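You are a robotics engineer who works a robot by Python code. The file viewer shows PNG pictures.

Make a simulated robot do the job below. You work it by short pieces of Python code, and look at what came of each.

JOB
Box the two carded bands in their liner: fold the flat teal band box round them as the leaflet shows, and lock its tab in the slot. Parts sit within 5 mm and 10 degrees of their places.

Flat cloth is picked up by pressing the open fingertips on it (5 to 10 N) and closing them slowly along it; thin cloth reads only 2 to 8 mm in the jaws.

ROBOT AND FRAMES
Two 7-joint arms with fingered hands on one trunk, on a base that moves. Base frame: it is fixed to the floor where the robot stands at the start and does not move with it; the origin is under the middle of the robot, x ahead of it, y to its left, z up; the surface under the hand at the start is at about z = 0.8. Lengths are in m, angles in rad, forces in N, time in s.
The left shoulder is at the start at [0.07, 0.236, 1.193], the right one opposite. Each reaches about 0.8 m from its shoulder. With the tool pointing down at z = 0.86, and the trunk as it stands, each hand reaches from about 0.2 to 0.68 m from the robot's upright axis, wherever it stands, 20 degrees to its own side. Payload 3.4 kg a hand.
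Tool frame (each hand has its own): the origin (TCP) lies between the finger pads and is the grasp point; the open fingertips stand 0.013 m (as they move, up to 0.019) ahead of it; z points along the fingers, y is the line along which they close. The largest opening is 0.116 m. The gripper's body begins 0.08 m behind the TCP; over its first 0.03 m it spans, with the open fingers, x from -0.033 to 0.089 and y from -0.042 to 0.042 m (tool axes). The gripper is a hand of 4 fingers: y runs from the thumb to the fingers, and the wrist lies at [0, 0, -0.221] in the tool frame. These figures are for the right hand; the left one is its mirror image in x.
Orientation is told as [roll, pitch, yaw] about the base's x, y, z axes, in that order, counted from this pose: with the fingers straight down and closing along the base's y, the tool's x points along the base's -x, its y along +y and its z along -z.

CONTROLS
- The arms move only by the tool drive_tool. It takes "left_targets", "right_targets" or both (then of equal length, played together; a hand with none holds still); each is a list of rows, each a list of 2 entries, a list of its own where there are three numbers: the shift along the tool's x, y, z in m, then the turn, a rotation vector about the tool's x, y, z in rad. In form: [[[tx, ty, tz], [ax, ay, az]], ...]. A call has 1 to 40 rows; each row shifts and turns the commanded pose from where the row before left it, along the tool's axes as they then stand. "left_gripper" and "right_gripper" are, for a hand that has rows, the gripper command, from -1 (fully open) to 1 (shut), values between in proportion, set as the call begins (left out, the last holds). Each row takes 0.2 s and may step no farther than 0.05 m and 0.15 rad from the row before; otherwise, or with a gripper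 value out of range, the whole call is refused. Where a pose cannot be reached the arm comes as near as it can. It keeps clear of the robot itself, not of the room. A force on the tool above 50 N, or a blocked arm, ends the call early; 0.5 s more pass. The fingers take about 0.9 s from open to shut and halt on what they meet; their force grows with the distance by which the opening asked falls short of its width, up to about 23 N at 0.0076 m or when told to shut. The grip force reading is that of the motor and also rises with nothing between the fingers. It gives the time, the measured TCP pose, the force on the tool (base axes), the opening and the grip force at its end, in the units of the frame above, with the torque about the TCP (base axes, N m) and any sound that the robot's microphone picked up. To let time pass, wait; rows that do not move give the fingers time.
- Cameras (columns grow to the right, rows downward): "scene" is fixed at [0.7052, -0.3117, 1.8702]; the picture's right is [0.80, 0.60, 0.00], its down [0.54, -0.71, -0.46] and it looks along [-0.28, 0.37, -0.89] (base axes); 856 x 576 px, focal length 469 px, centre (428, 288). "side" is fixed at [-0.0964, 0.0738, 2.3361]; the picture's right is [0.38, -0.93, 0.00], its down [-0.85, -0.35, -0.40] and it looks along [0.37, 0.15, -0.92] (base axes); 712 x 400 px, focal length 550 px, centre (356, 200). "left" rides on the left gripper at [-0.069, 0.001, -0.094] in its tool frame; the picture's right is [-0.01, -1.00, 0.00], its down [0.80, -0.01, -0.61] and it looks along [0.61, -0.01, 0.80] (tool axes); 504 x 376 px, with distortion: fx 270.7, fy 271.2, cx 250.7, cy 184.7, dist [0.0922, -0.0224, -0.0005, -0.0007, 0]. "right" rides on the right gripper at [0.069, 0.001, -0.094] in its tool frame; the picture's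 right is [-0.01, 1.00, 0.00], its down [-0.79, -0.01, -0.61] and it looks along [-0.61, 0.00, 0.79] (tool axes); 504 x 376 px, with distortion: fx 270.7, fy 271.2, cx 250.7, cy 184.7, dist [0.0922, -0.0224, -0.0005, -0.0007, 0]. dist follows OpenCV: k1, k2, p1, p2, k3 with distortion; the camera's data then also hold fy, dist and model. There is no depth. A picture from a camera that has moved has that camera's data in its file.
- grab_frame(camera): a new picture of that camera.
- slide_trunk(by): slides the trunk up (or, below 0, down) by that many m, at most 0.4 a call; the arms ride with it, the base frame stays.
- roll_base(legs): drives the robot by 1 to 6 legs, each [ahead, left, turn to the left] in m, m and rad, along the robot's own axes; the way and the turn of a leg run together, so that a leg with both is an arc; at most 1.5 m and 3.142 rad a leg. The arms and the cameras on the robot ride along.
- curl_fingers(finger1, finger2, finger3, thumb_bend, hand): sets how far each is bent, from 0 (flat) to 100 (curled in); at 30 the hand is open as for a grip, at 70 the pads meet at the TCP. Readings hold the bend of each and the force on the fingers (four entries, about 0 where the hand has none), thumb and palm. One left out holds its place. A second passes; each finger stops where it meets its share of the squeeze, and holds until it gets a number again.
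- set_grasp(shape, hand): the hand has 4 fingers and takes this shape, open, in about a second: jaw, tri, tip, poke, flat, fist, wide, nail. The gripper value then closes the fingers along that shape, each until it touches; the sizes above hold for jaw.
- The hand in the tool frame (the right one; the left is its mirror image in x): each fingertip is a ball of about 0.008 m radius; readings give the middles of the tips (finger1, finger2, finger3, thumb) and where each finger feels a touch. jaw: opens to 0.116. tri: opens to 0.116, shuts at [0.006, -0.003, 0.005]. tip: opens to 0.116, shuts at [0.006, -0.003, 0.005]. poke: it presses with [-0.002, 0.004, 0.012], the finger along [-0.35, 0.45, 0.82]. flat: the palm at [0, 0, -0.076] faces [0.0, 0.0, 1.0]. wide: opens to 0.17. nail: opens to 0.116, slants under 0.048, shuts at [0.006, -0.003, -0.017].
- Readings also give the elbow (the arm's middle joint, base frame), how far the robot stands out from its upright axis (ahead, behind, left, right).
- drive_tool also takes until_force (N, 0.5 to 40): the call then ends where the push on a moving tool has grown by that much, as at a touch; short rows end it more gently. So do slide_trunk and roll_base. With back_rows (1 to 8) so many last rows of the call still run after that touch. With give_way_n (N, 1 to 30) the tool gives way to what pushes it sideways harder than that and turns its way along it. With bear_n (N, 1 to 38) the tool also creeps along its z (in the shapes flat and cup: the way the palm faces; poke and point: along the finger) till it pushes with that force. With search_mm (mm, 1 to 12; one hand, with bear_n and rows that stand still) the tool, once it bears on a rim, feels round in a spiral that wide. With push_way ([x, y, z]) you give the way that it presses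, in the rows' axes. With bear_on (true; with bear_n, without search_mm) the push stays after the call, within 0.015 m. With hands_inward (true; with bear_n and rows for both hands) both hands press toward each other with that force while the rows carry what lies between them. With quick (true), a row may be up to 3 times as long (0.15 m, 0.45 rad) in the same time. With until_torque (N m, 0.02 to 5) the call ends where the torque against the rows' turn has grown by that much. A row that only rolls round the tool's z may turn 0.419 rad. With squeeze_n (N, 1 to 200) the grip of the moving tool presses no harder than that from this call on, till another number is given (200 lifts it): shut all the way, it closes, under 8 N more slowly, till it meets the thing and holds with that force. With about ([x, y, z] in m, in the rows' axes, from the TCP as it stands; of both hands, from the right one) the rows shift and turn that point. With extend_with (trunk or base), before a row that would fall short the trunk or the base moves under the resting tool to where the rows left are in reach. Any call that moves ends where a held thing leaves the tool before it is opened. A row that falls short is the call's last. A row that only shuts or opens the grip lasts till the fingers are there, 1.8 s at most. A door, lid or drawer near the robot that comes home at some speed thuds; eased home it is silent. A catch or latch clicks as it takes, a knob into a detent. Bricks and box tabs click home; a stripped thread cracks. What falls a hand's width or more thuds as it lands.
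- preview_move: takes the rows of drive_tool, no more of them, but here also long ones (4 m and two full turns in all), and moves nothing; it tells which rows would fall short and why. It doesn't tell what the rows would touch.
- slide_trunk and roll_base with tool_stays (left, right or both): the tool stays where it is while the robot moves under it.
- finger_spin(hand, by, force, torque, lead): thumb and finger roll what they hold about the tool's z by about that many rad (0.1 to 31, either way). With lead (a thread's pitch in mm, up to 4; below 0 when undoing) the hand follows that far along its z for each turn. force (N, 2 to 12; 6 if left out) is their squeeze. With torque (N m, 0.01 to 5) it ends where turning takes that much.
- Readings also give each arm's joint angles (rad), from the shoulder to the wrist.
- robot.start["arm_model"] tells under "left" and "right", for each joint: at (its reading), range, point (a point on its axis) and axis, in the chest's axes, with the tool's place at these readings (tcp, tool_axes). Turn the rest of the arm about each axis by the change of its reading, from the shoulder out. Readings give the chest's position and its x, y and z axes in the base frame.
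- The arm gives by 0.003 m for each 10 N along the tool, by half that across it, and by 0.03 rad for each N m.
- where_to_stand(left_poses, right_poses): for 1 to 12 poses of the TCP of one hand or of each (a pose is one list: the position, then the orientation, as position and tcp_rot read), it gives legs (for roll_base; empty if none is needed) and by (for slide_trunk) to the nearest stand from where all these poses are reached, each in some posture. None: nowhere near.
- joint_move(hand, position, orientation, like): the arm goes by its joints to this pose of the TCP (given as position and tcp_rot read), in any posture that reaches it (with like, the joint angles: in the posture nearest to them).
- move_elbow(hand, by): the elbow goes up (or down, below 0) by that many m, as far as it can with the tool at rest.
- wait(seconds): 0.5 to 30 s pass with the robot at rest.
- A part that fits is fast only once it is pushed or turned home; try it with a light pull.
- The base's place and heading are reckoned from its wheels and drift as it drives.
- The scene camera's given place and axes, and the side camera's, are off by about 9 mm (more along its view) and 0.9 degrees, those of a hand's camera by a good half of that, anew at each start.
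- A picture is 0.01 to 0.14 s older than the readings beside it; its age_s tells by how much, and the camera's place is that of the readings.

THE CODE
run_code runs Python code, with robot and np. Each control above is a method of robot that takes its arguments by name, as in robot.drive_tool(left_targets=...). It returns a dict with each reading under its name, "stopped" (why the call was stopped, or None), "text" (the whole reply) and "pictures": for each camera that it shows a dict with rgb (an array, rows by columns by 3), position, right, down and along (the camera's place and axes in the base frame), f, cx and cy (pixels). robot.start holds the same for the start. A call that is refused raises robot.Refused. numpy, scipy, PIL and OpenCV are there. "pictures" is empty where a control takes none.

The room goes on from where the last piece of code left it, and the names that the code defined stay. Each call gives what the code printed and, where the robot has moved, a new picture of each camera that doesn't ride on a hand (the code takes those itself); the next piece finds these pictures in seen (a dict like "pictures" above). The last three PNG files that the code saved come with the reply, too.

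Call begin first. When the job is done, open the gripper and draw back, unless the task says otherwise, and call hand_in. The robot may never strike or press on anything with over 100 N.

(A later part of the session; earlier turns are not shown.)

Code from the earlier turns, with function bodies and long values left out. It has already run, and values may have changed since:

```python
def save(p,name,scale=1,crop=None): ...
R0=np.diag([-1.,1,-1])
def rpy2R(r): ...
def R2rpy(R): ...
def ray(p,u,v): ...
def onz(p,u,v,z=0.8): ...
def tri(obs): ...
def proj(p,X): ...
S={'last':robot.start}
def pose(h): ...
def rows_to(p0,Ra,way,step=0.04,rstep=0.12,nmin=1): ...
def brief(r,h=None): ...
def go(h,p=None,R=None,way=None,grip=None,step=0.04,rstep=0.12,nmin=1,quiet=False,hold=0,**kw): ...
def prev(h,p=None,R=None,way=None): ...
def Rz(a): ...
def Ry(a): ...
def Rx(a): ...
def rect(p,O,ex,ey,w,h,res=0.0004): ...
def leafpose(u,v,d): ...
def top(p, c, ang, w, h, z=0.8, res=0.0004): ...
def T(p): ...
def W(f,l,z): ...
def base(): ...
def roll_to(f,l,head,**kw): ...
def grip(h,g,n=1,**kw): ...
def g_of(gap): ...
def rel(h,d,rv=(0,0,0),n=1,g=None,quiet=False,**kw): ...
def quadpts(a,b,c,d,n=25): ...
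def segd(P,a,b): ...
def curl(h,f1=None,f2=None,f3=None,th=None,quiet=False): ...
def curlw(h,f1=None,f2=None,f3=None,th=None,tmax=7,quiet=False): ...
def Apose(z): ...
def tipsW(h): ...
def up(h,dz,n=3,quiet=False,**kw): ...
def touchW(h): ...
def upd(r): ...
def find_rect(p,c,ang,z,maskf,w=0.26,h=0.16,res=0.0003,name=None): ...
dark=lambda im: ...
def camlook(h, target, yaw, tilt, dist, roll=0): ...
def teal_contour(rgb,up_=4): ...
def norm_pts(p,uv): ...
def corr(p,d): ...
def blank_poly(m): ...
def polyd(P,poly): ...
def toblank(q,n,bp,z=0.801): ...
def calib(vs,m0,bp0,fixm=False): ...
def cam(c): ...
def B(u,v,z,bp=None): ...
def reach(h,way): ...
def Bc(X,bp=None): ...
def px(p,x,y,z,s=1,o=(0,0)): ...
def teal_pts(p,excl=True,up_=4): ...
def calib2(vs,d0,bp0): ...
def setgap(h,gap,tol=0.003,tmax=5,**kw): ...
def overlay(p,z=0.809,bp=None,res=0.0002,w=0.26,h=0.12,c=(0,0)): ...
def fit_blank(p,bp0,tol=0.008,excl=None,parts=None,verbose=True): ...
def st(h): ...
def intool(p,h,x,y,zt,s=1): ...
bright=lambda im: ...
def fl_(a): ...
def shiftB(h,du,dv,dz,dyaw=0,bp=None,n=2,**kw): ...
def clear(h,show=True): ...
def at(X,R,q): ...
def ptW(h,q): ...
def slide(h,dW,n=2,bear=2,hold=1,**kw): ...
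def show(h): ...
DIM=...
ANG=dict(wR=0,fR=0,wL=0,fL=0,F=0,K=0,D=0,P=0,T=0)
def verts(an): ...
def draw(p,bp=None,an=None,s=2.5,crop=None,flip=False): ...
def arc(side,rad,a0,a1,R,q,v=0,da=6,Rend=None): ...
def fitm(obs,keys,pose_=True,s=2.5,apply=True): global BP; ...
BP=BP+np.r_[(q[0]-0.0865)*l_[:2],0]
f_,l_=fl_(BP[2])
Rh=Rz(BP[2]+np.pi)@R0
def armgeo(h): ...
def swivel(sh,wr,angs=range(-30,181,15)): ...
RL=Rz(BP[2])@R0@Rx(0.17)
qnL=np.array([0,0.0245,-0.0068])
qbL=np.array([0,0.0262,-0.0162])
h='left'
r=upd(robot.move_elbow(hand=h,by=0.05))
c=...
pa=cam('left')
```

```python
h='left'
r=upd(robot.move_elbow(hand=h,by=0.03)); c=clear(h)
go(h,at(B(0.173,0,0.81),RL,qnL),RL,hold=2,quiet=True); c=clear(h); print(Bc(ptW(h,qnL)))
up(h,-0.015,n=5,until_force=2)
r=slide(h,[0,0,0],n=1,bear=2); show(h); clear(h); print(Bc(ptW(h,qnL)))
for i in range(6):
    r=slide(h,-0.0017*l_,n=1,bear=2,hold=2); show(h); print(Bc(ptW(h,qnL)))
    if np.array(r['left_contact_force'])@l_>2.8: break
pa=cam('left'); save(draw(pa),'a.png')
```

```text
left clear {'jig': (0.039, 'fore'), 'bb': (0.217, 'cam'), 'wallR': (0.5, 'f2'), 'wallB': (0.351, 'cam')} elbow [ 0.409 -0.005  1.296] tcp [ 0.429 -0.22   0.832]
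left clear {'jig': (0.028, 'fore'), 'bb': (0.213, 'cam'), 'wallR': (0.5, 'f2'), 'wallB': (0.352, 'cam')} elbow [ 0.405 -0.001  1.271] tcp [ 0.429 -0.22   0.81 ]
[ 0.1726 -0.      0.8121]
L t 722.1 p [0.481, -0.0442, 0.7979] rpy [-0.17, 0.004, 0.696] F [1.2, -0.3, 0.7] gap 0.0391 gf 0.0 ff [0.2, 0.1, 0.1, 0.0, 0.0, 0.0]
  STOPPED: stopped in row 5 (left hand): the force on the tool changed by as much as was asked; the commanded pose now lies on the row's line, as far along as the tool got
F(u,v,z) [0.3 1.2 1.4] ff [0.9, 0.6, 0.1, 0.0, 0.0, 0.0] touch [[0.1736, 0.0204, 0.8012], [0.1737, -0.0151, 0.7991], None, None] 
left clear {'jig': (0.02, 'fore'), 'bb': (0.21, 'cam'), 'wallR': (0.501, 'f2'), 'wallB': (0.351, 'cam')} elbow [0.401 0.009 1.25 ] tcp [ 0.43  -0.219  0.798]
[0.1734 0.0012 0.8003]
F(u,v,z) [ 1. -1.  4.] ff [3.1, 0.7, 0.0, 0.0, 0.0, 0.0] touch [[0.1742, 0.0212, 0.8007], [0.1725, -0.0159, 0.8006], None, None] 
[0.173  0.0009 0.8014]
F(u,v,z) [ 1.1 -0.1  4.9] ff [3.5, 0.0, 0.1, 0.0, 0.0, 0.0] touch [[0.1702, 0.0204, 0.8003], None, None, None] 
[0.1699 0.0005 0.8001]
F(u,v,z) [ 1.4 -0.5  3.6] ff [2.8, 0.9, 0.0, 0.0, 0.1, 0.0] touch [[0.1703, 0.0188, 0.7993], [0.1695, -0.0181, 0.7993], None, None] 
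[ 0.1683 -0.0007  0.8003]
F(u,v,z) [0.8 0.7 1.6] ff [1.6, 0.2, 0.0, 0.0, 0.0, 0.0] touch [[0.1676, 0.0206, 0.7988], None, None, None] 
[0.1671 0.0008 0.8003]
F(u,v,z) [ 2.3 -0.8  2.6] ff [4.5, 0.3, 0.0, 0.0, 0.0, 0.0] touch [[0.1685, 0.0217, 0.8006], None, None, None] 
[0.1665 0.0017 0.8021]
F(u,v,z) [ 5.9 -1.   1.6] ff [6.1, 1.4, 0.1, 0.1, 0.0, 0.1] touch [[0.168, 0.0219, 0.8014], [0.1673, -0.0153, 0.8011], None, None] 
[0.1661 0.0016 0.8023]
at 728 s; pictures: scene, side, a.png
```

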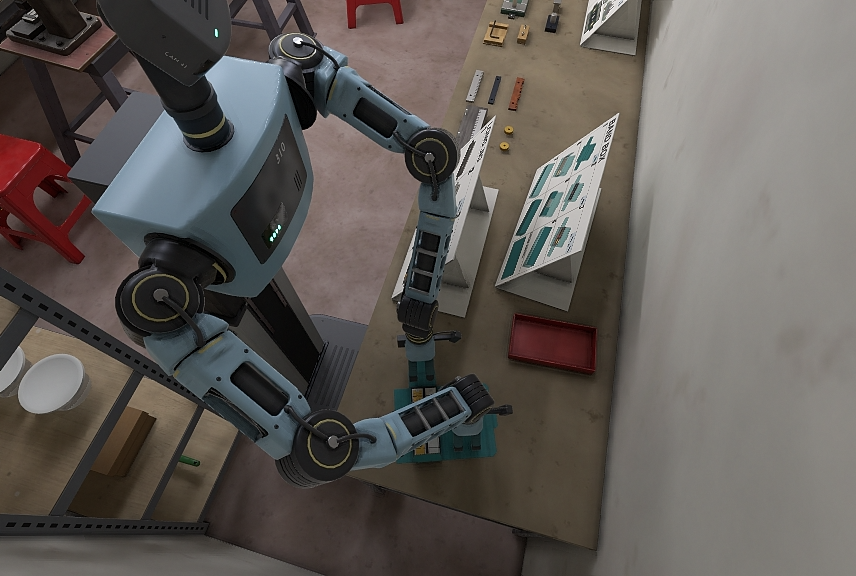

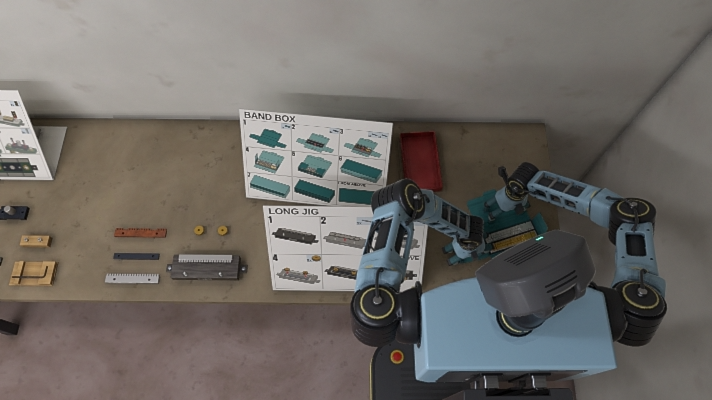

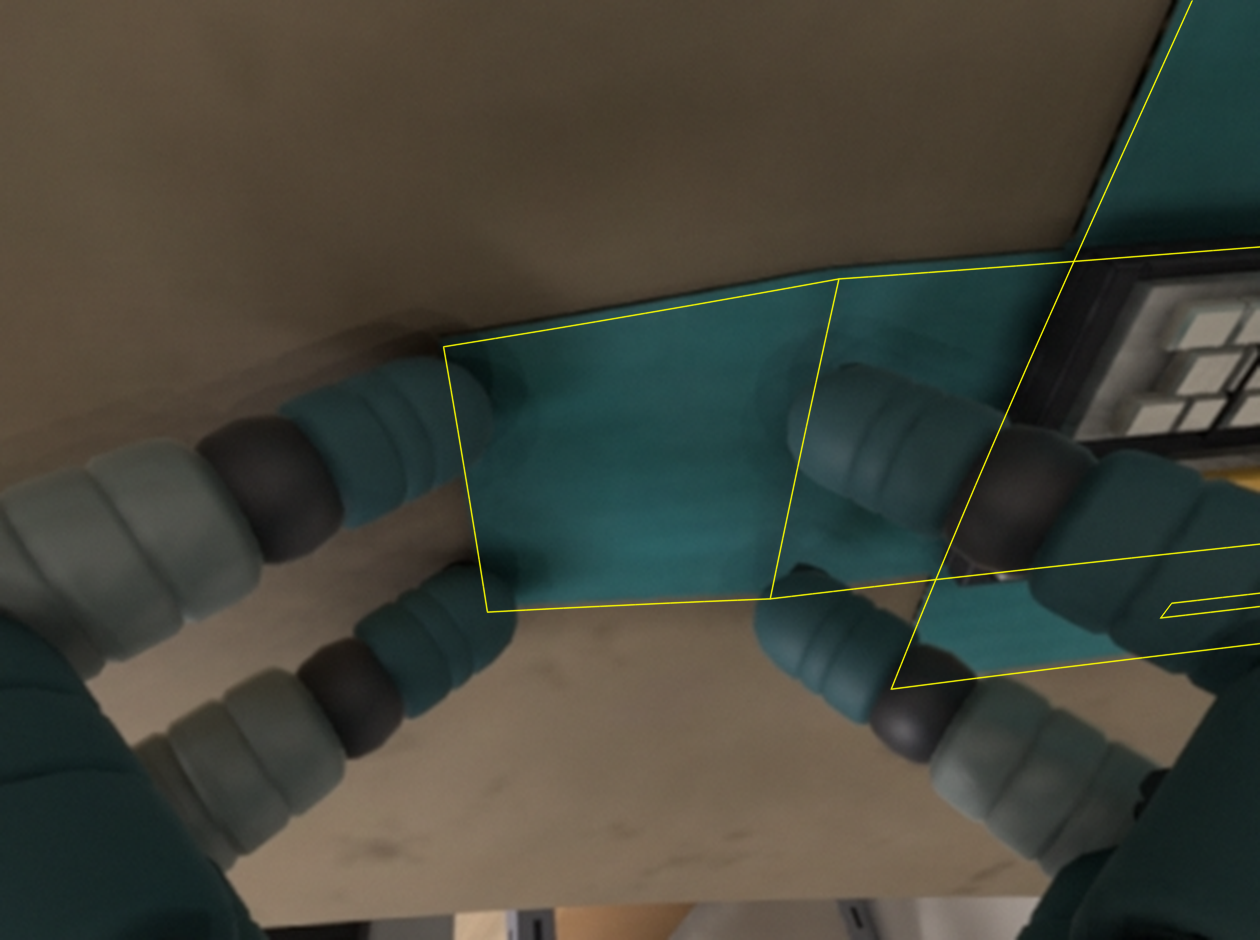

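```python
def endlift(h,out,L,a0,a1,da=4,idx=(0,1),want=3.0,k=0.00025,lead=0.0001):
    # out: unit vector from the crease toward the free edge (flat)
    zz=np.array([0,0,1.]); a=a0
    while a<a1-1e-6:
        b=min(a+da,a1); ra,rb=np.radians(a),np.radians(b)
        ff=sum(S['last'][h+'_finger forces'][i] for i in idx)
        dr=np.clip((ff-want)*k,-0.0008,0.0008)-lead
        d=L*((np.cos(rb)-np.cos(ra))*out+(np.sin(rb)-np.sin(ra))*zz)+dr*(np.cos(rb)*out+np.sin(rb)*zz)
        p,R=pose(h); r=rel(h,R.T@d,quiet=True); a=b
        ff=sum(r[h+'_finger forces'][i] for i in idx); print(round(a),end=' '); show(h)
        if ff<0.35 and a>a0+2*da: print('lost'); break
    return a
h='left'
a=endlift(h,l_,0.052,0,28,want=3.5)
pa=cam('left'); save(draw(pa,an={**ANG,'fL':a}),'a.png')
```

```text
4 F(u,v,z) [ 5.1 -1.1 -0.2] ff [3.9, 1.3, 0.1, 0.0, 0.0, 0.0] touch [[0.1653, 0.0218, 0.8028], [0.1661, -0.015, 0.8033], None, None] 
8 F(u,v,z) [ 4.2 -0.3  0.2] ff [4.0, 0.8, 0.0, 0.1, 0.1, 0.0] touch [[0.1652, 0.0213, 0.8081], [0.1652, -0.0151, 0.8083], None, None] 
12 F(u,v,z) [ 5.  -1.7  0.9] ff [4.6, 0.8, 0.1, 0.0, 0.0, 0.0] touch [[0.1654, 0.022, 0.811], [0.1652, -0.0149, 0.8101], None, None] 
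16 F(u,v,z) [3.3 0.6 0.4] ff [3.0, 0.4, 0.1, 0.0, 0.0, 0.0] touch [[0.1644, 0.0227, 0.815], [0.1646, -0.0138, 0.8148], None, None] 
20 F(u,v,z) [2.7 0.7 0.7] ff [3.6, 0.0, 0.0, 0.1, 0.0, 0.0] touch [[0.1626, 0.0228, 0.818], None, None, None] 
24 F(u,v,z) [ 3.7 -0.4  0.7] ff [3.5, 0.2, 0.0, 0.0, 0.0, 0.1] touch [[0.1622, 0.0211, 0.8208], None, None, None] 
28 F(u,v,z) [3.7 0.6 1.3] ff [3.1, 0.9, 0.1, 0.1, 0.1, 0.0] touch [[0.1615, 0.0208, 0.8231], [0.1614, -0.0152, 0.8244], None, None]
at 733 s; pictures: scene, side, a.png
```

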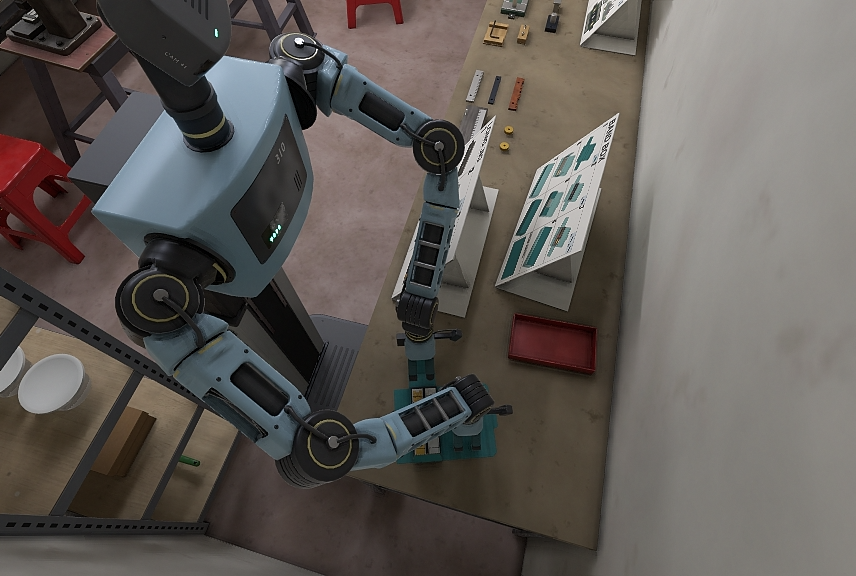

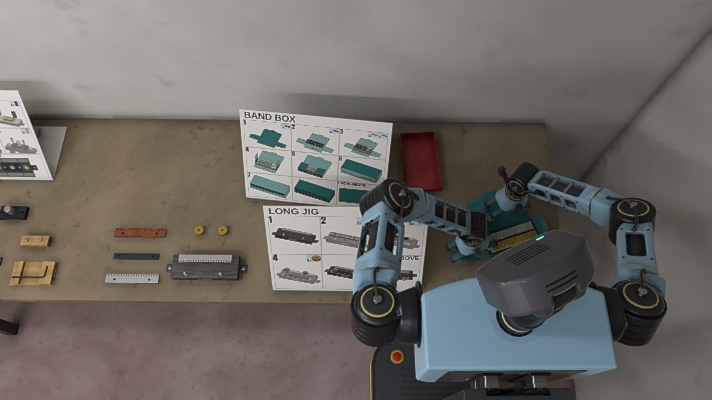

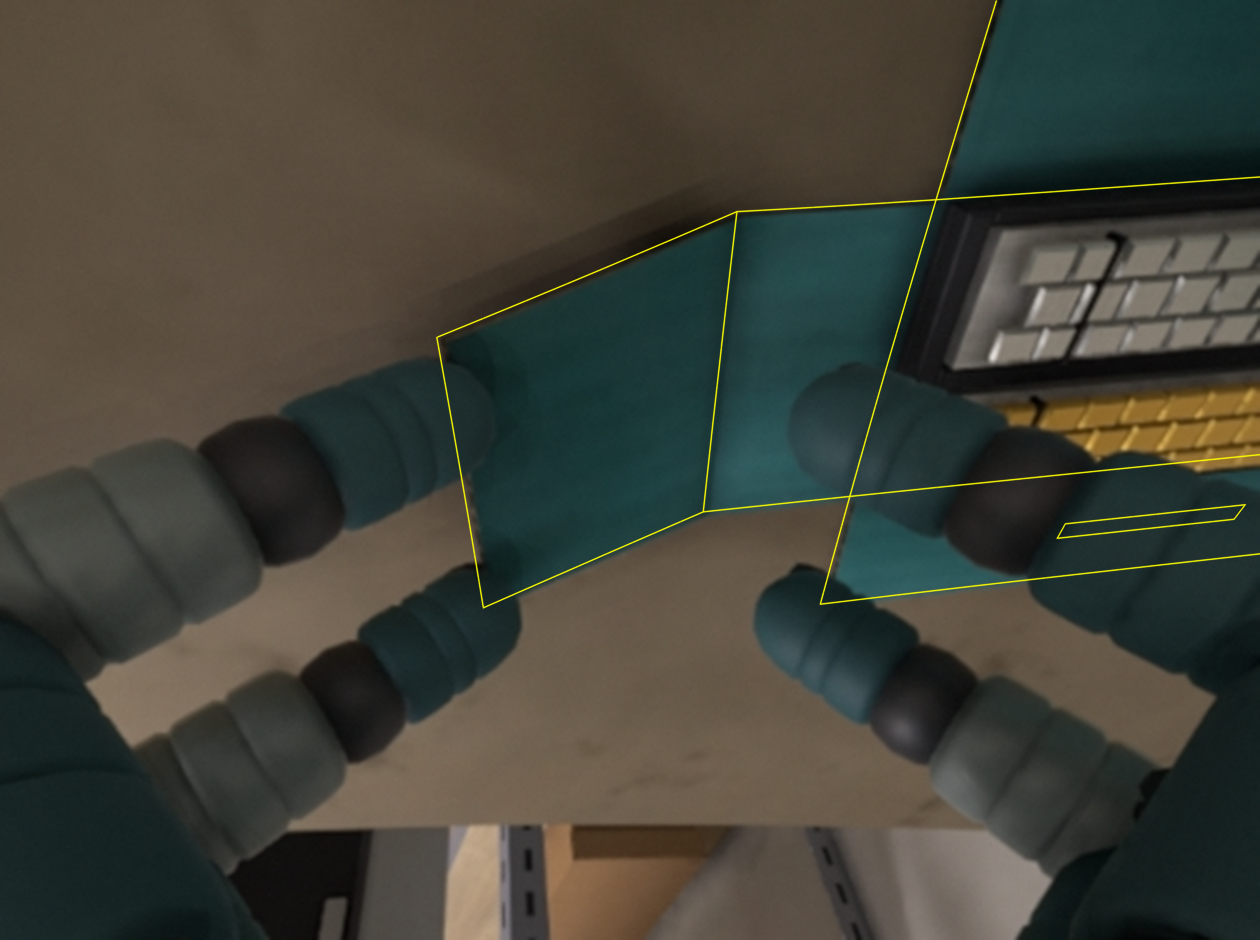

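```python
h='left'
a=endlift(h,l_,0.052,28,56,want=3.0)
pa=cam('left'); save(draw(pa,an={**ANG,'fL':a}),'a.png')
r=upd(robot.wait(seconds=15)); show(h); clear(h)
```

```text
32 F(u,v,z) [ 3.1 -0.6  1. ] ff [2.9, 0.1, 0.0, 0.1, 0.0, 0.0] touch [[0.1598, 0.0215, 0.8256], None, None, None] 
36 F(u,v,z) [2.6 0.6 1.4] ff [3.5, 0.0, 0.0, 0.0, 0.1, 0.1] touch [[0.1577, 0.0203, 0.83], None, None, None] 
40 F(u,v,z) [2.4 0.1 1.1] ff [2.2, 0.0, 0.0, 0.0, 0.0, 0.0] touch [[0.1537, 0.0215, 0.8365], None, None, None] 
44 F(u,v,z) [ 3. -1.  1.] ff [2.7, 0.0, 0.0, 0.1, 0.0, 0.0] touch [[0.1519, 0.0229, 0.8364], None, None, None] 
48 F(u,v,z) [1.9 0.4 1.7] ff [3.6, 0.1, 0.0, 0.0, 0.0, 0.0] touch [[0.1478, 0.021, 0.8401], None, None, None] 
52 F(u,v,z) [2.4 1.2 2.4] ff [3.1, 0.0, 0.0, 0.1, 0.0, 0.1] touch [[0.1459, 0.0207, 0.8425], None, None, None] 
56 F(u,v,z) [ 2.3 -0.8  2.1] ff [3.4, 0.0, 0.0, 0.0, 0.0, 0.1] touch [[0.1434, 0.0209, 0.8438], None, None, None] 
F(u,v,z) [1.5 0.4 4. ] ff [3.3, 0.0, 0.0, 0.0, 0.1, 0.0] touch [[0.1413, 0.0217, 0.8452], None, None, None] 
left clear {'jig': (0.038, 'fore'), 'bb': (0.24, 'cam'), 'wallR': (0.47, 'f2'), 'wallB': (0.342, 'cam')} elbow [0.4   0.028 1.245] tcp [ 0.439 -0.25   0.842]
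at 753 s; pictures: scene, side, a.png
```

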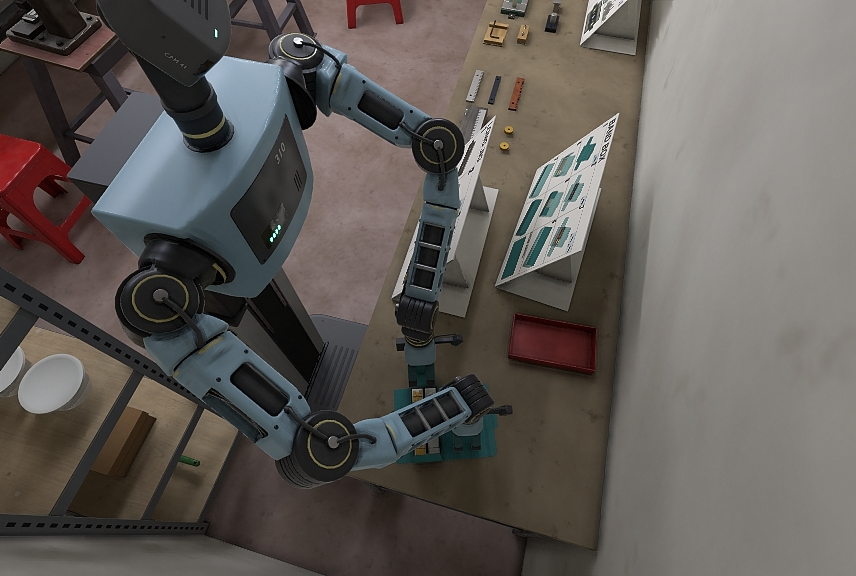

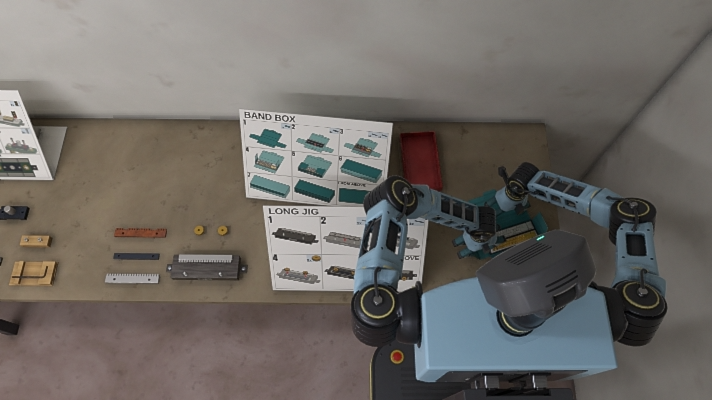

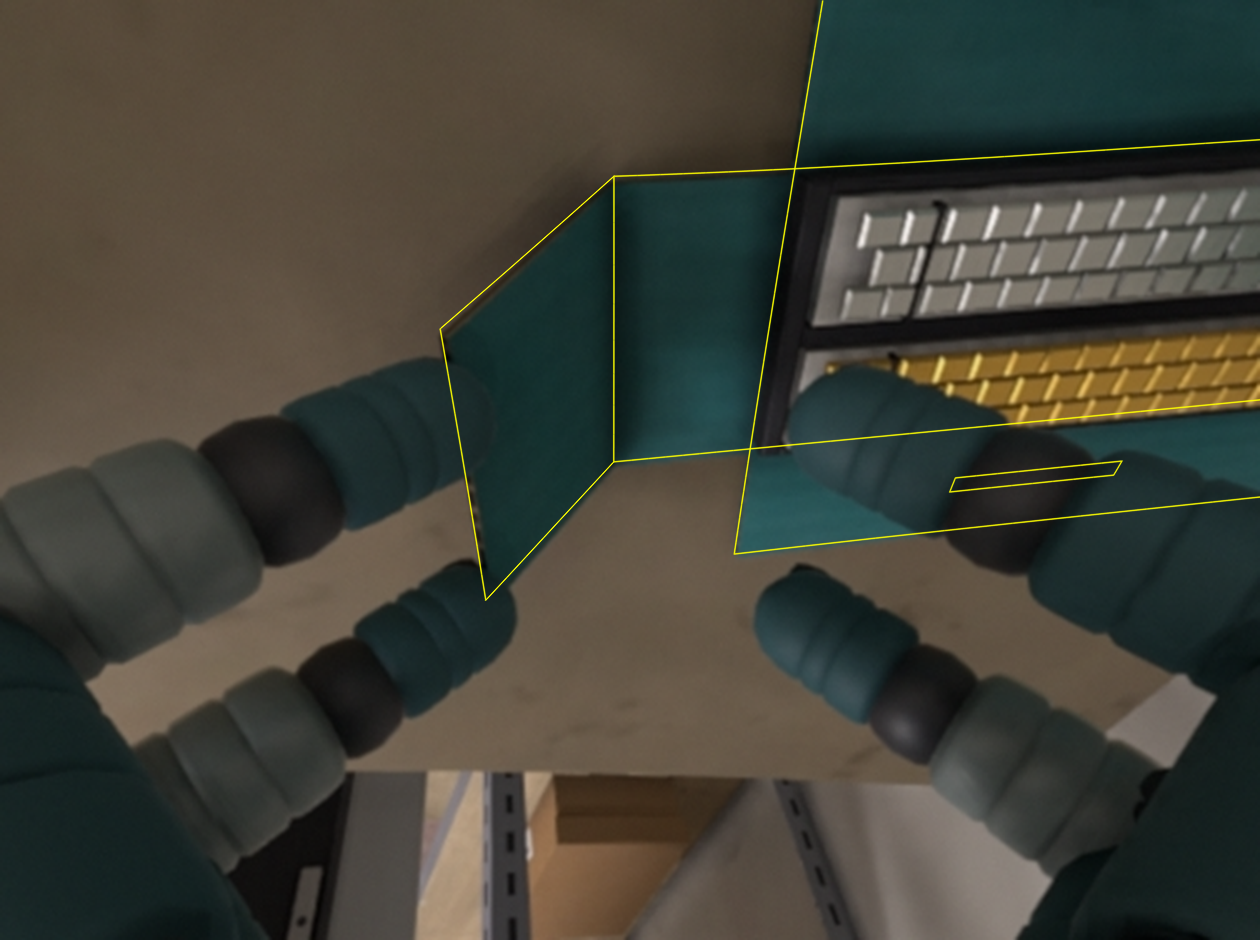

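```python
h='left'
a=endlift(h,l_,0.052,56,76,want=3.0)
pa=cam('left'); save(draw(pa,an={**ANG,'fL':a}),'a.png')
r=upd(robot.wait(seconds=20)); show(h); clear(h)
# ease back along the arc, then out
p,R=pose(h); zz=np.array([0,0,1.]); way=[]
for b in (70,64,58):
    way.append((p+0.052*((np.cos(np.radians(b))-np.cos(np.radians(a)))*l_+(np.sin(np.radians(b))-np.sin(np.radians(a)))*zz)+0.0006*(76-b)/6*(zz*0.9+l_*0.4),R))
way.append((way[-1][0]+0.012*l_+0.004*zz,R))
go(h,way=way,hold=2); show(h); clear(h)
pb=cam('left'); save(draw(pb,an={**ANG,'fL':53}),'b.png')
```

```text
60 F(u,v,z) [ 2.5 -0.8  2.7] ff [3.4, 0.1, 0.1, 0.0, 0.1, 0.0] touch [[0.1397, 0.0204, 0.8477], None, None, None] 
64 F(u,v,z) [ 1.9 -1.   1.9] ff [2.7, 0.0, 0.0, 0.1, 0.0, 0.1] touch [[0.1376, 0.0196, 0.8473], None, None, None] 
68 F(u,v,z) [ 1.4 -1.5  3.9] ff [4.4, 0.0, 0.0, 0.0, 0.0, 0.0] touch [[0.132, 0.02, 0.8509], None, None, None] 
72 F(u,v,z) [1.9 0.1 2.1] ff [2.7, 0.0, 0.1, 0.0, 0.0, 0.0] touch [[0.1287, 0.0223, 0.8509], None, None, None] 
76 F(u,v,z) [1.  0.2 3. ] ff [3.3, 0.0, 0.0, 0.1, 0.1, 0.1] touch [[0.1253, 0.0197, 0.8527], None, None, None] 
F(u,v,z) [ 0.3 -1.   2.5] ff [2.7, 0.0, 0.0, 0.0, 0.0, 0.0] touch [[0.124, 0.0211, 0.8512], None, None, None] 
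left clear {'jig': (0.048, 'fore'), 'bb': (0.253, 'cam'), 'wallR': (0.454, 'f2'), 'wallB': (0.336, 'cam')} elbow [0.399 0.016 1.248] tcp [ 0.445 -0.266  0.85 ]
L t 777.0 p [0.4919, -0.0614, 0.8466] rpy [-0.173, 0.005, 0.695] F [-0.6, 0.1, 0.5] gap 0.0393 gf 0.1 ff [0.1, 0.0, 0.0, 0.1, 0.0, 0.1]
F(u,v,z) [ 0.5 -0.4  0.5] ff [0.1, 0.0, 0.0, 0.1, 0.0, 0.1] touch None 
left clear {'jig': (0.036, 'fore'), 'bb': (0.233, 'cam'), 'wallR': (0.48, 'f2'), 'wallB': (0.347, 'cam')} elbow [0.407 0.038 1.256] tcp [ 0.434 -0.24   0.847]
at 777 s; pictures: scene, side, a.png, b.png
```

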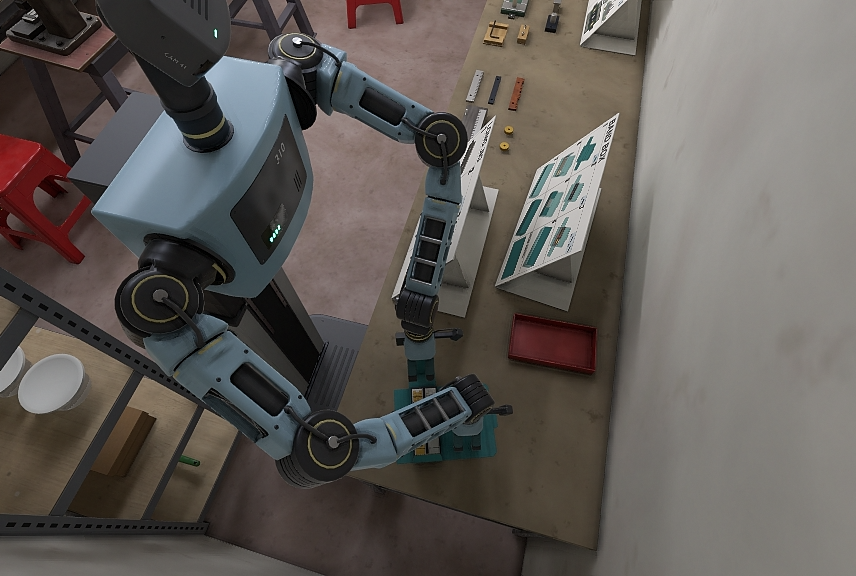

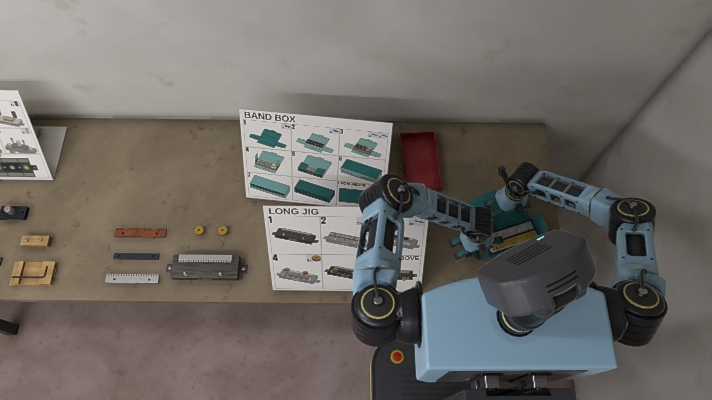

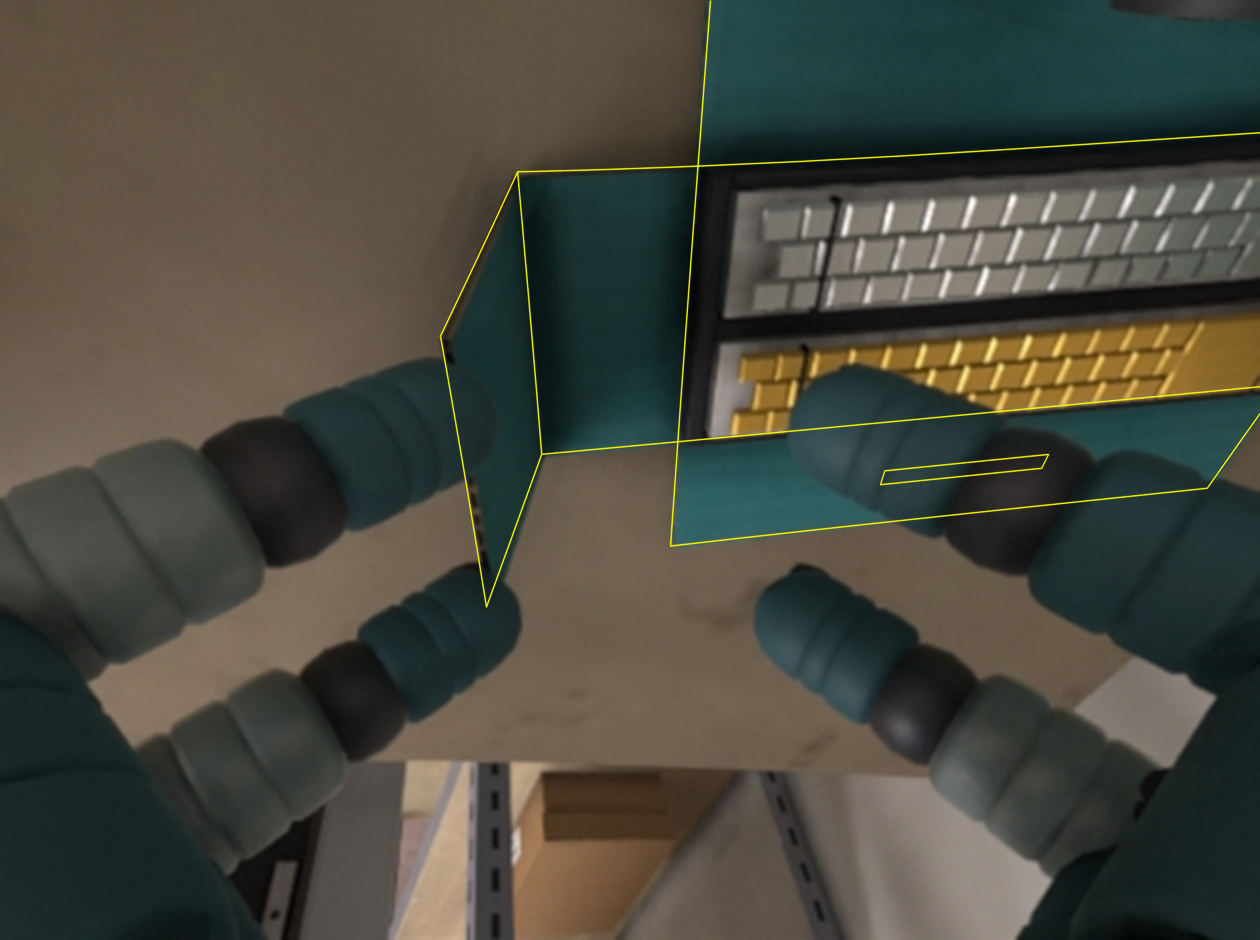

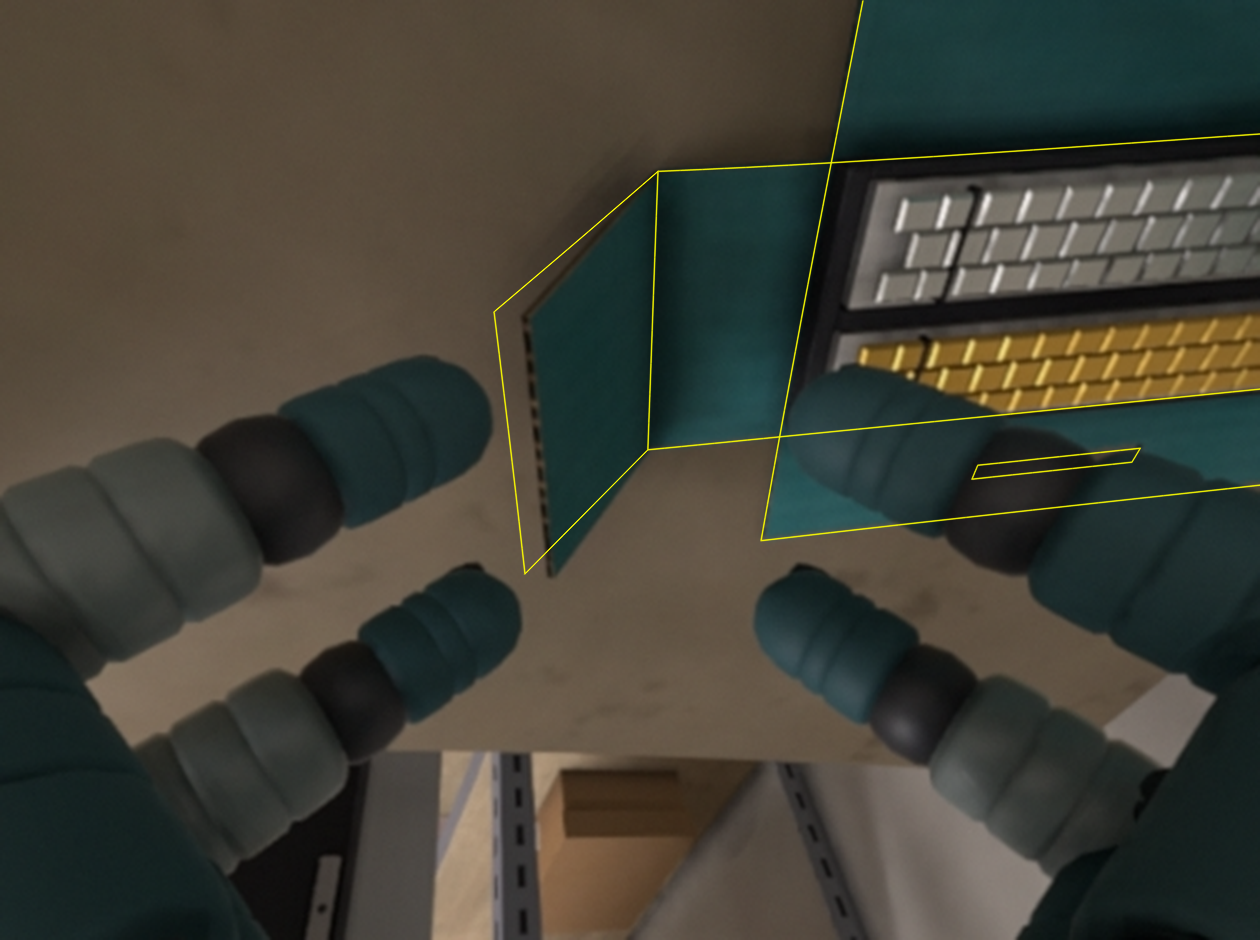

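```python
fitm([(pb,{'tLb':(527,315),'tLf':(552,577),'wLb':(655,173),'wLf':(648,451),'FL':(762,542),'cLb':(831,164)})],['fL'])
h='right'
up(h,0.025,n=2,quiet=True); setgap(h,0.02)
go(h,B(-0.05,0.118,0.83),Rh,hold=1,quiet=True)
up(h,-0.02,n=4,until_force=3,quiet=True)
r=slide(h,[0,0,0],n=2,bear=6,bear_on=True); show(h)
f_,l_=fl_(BP[2]); zz=np.array([0,0,1.])
def ballpos(side,w,f,s,v=0,r=0.0086):
    t1=np.radians(w); t2=np.radians(w+f)
    x=DIM['a']+DIM['e1']*np.cos(t1)+s*np.cos(t2)+r*np.sin(t2); z=0.8006+DIM['e1']*np.sin(t1)+s*np.sin(t2)-r*np.cos(t2)
    return B(side*x,v,z)
h='left'
RL=Rz(BP[2])@R0@Rx(0.17)
way=[(at(ballpos(1,0,ANG['fL'],0.05,r=0.014),RL,qbL),RL),(at(ballpos(1,0,ANG['fL'],0.041,r=0.011),RL,qbL),RL)]
way+=[(at(ballpos(1,w,ANG['fL']+min(8,w/2),0.04),RL,qbL),RL) for w in range(0,61,6)]
go(h,way=way,hold=2); show(h); clear(h)
pa=cam('left'); save(draw(pa,an={**ANG,'wL':60,'fL':ANG['fL']+8}),'a.png')
```

```text
pose [ 0.5743 -0.158   0.6954] shift [-0.0001 -0.0001] -0.0007 {'fL': 58.6} res {'tLb': [0.1, 1.6], 'tLf': [-0.9, 2.1]}
R t 782.5 p [0.6987, -0.1214, 0.8152] rpy [0.0, 0.001, -2.442] F [-0.9, 0.0, 2.1] gap 0.0207 gf 0.2 ff [0.7, 0.1, 0.1, 0.0, 0.0, 0.0]
  STOPPED: stopped in row 4 (right hand): the force on the tool changed by as much as was asked; the commanded pose now lies on the row's line, as far along as the tool got
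F(u,v,z) [-0.2 -0.3  5.2] ff [2.3, 1.6, 0.1, 0.0, 0.6, 0.0] touch [[-0.0704, 0.1383, 0.8008], [-0.0712, 0.1006, 0.8014], None, [-0.0318, 0.1375, 0.8012]] 
L t 787.2 p [0.5403, -0.1184, 0.8551] rpy [-0.172, -0.005, 0.695] F [0.1, -0.8, -0.6] gap 0.0388 gf 0.1 ff [0.0, 0.1, 0.0, 0.0, 0.0, 0.1]
F(u,v,z) [-0.7 -0.4 -0.6] ff [0.0, 0.1, 0.0, 0.0, 0.0, 0.1] touch None 
left clear {'jig': (0.065, 'fore'), 'bb': (0.285, 'fore'), 'wallR': (0.409, 'f2'), 'wallB': (0.324, 'cam')} elbow [ 0.386 -0.016  1.23 ] tcp [ 0.457 -0.311  0.855]
at 787 s; pictures: scene, side, a.png
```

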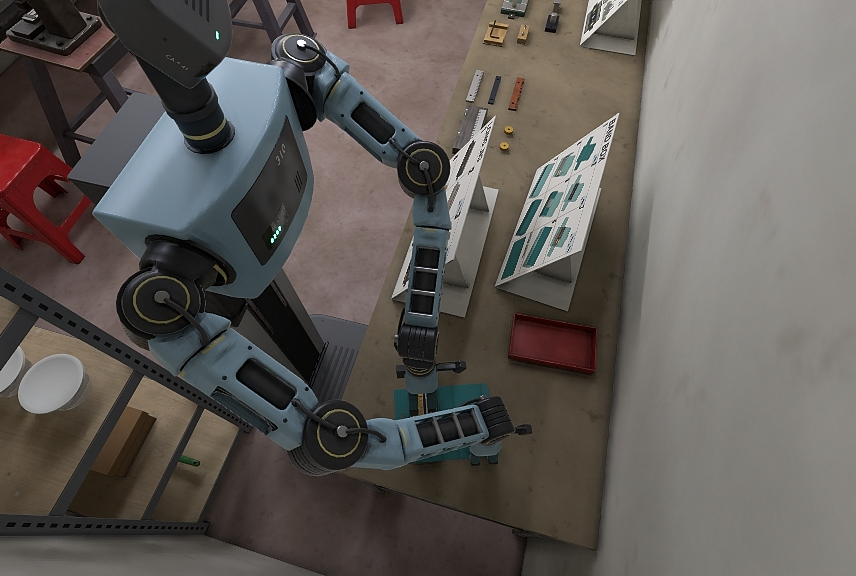

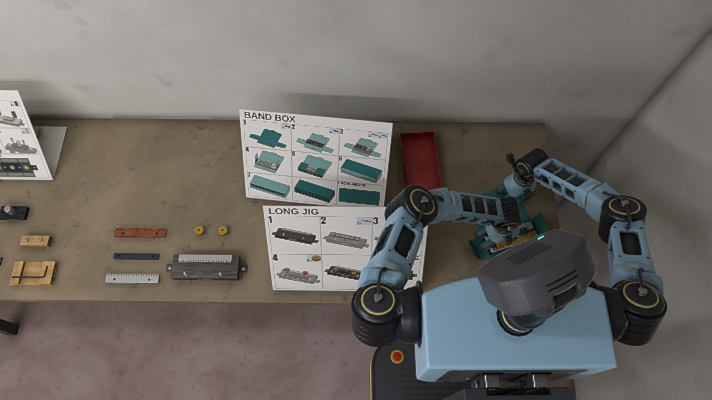

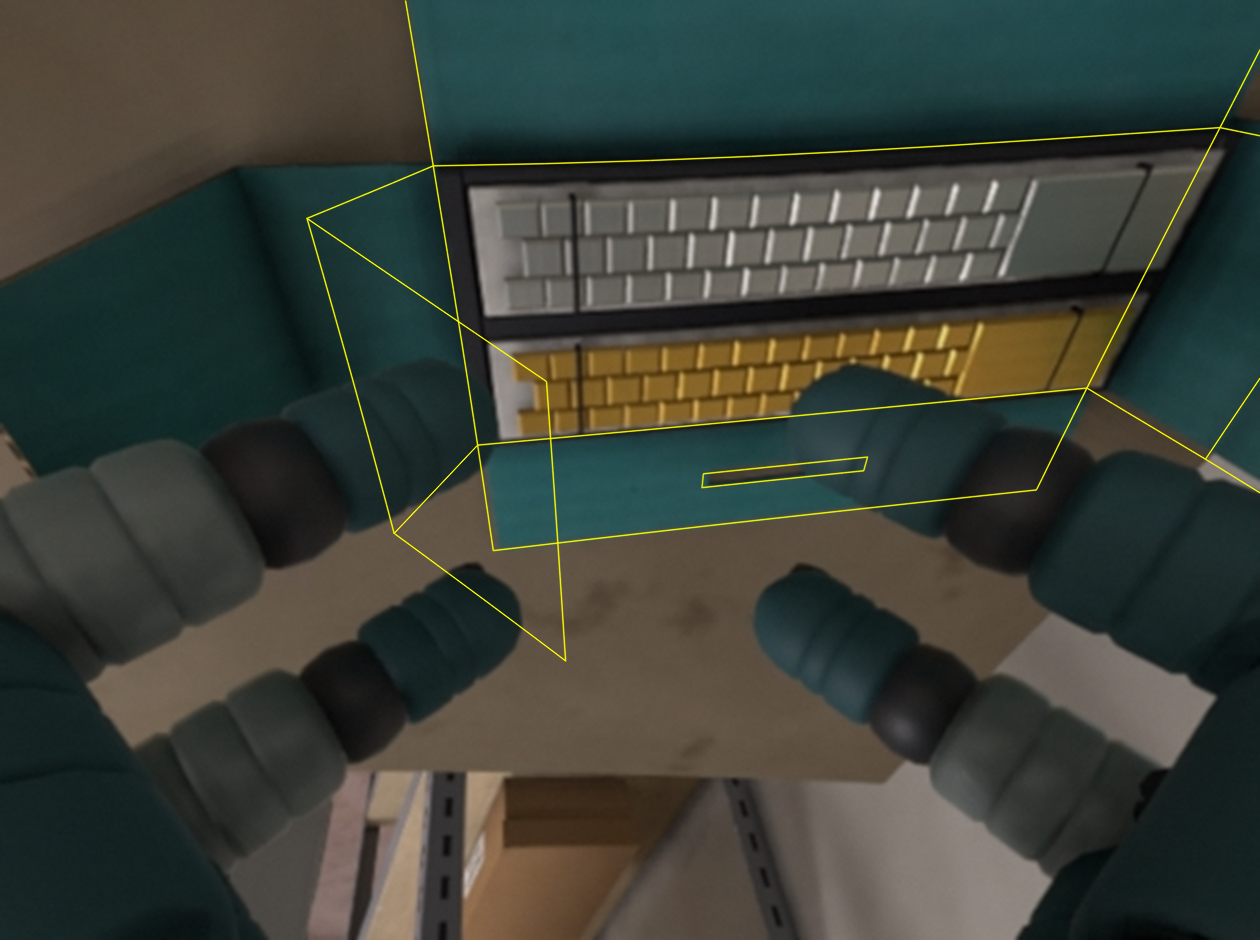

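```python
h='left'
p,R=pose(h)
go(h,way=[(p+0.012*zz,R),(at(B(0.14,0,0.876),RL,qbL),RL)],hold=2); clear(h)
pb=cam('left'); save(draw(pb),'b.png')
```

```text
L t 788.7 p [0.503, -0.0715, 0.866] rpy [-0.17, 0.003, 0.695] F [-0.2, 0.6, -1.2] gap 0.0388 gf 0.2 ff [0.1, 0.1, 0.0, 0.0, 0.0, 0.0]
left clear {'jig': (0.047, 'fore'), 'bb': (0.245, 'cam'), 'wallR': (0.467, 'f2'), 'wallB': (0.34, 'cam')} elbow [0.406 0.035 1.251] tcp [ 0.44  -0.254  0.866]
at 789 s; pictures: scene, side, b.png
```

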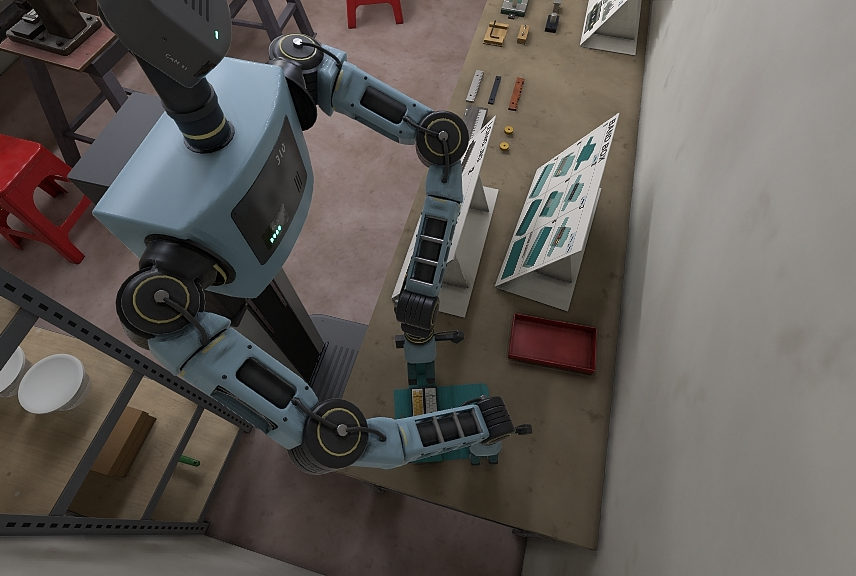

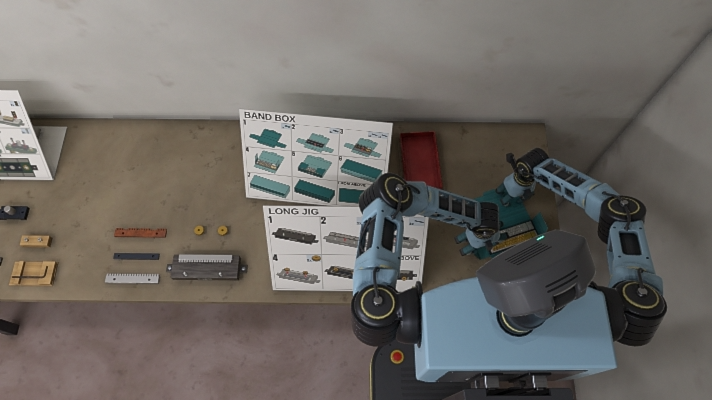

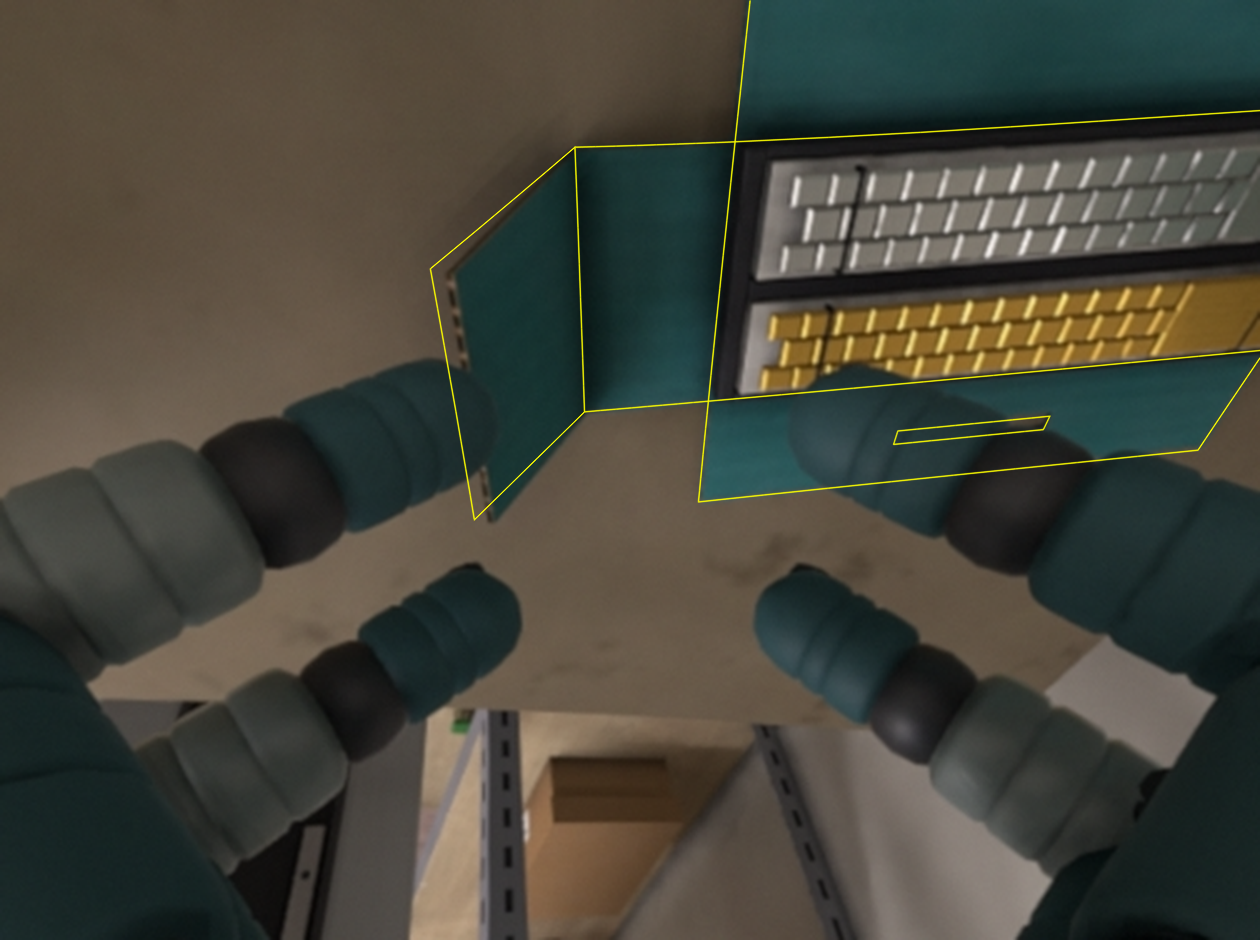

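```python
fitm([(pb,{'tLb':(451,274),'tLf':(492,522),'wLb':(575,149),'wLf':(584,412),'FL':(699,503),'cLb':(735,143)})],['fL'])
h='left'
RL2=Rz(BP[2])@R0@Rx(0.28)
f0=ANG['fL']
way=[(at(B(0.158,0,0.865),RL,qbL),RL),(at(ballpos(1,0,f0,0.05,r=0.014),RL,qbL),RL),(at(ballpos(1,0,f0,0.03,r=0.013),RL,qbL),RL),(at(ballpos(1,0,f0,0.015,r=0.012),RL2,qbL),RL2)]
go(h,way=way,hold=2); show(h); c=clear(h)
if c>0.015:
    way=[(at(ballpos(1,w,f0+8,0.013),RL2,qbL),RL2) for w in range(0,41,5)]
    go(h,way=way,hold=2); show(h); clear(h)
pa=cam('left'); save(draw(pa,an={**ANG,'wL':40,'fL':f0+8}),'a.png')
```

```text
pose [ 0.5743 -0.1583  0.6965] shift [-0.0002 -0.0002] 0.0011 {'fL': 62.4} res {}
L t 790.6 p [0.5076, -0.0783, 0.8011] rpy [-0.273, -0.001, 0.693] F [-0.5, -1.1, 2.6] gap 0.039 gf 0.1 ff [0.9, 1.0, 0.0, 0.0, 0.1, 0.0]
F(u,v,z) [-0.5 -1.1  2.6] ff [0.9, 1.0, 0.0, 0.0, 0.1, 0.0] touch [[0.1293, 0.0197, 0.8012], [0.1308, -0.0181, 0.8011], None, None] 
left clear {'jig': (0.018, 'fore'), 'bb': (0.237, 'cam'), 'wallR': (0.461, 'f2'), 'wallB': (0.342, 'cam')} elbow [0.386 0.029 1.205] tcp [ 0.442 -0.262  0.801]
L t 793.2 p [0.5222, -0.0972, 0.8271] rpy [-0.284, 0.002, 0.7] F [-0.6, 0.6, -0.1] gap 0.0392 gf 0.0 ff [0.5, 0.1, 0.0, 0.1, 0.0, 0.0]
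F(u,v,z) [ 0.8 -0.1 -0.1] ff [0.5, 0.1, 0.0, 0.1, 0.0, 0.0] touch [[0.1035, 0.0181, 0.832], None, None, None] 
left clear {'jig': (0.029, 'fore'), 'bb': (0.257, 'cam'), 'wallR': (0.438, 'f2'), 'wallB': (0.336, 'cam')} elbow [0.391 0.022 1.216] tcp [ 0.449 -0.285  0.827]
at 793 s; pictures: scene, side, a.png
```

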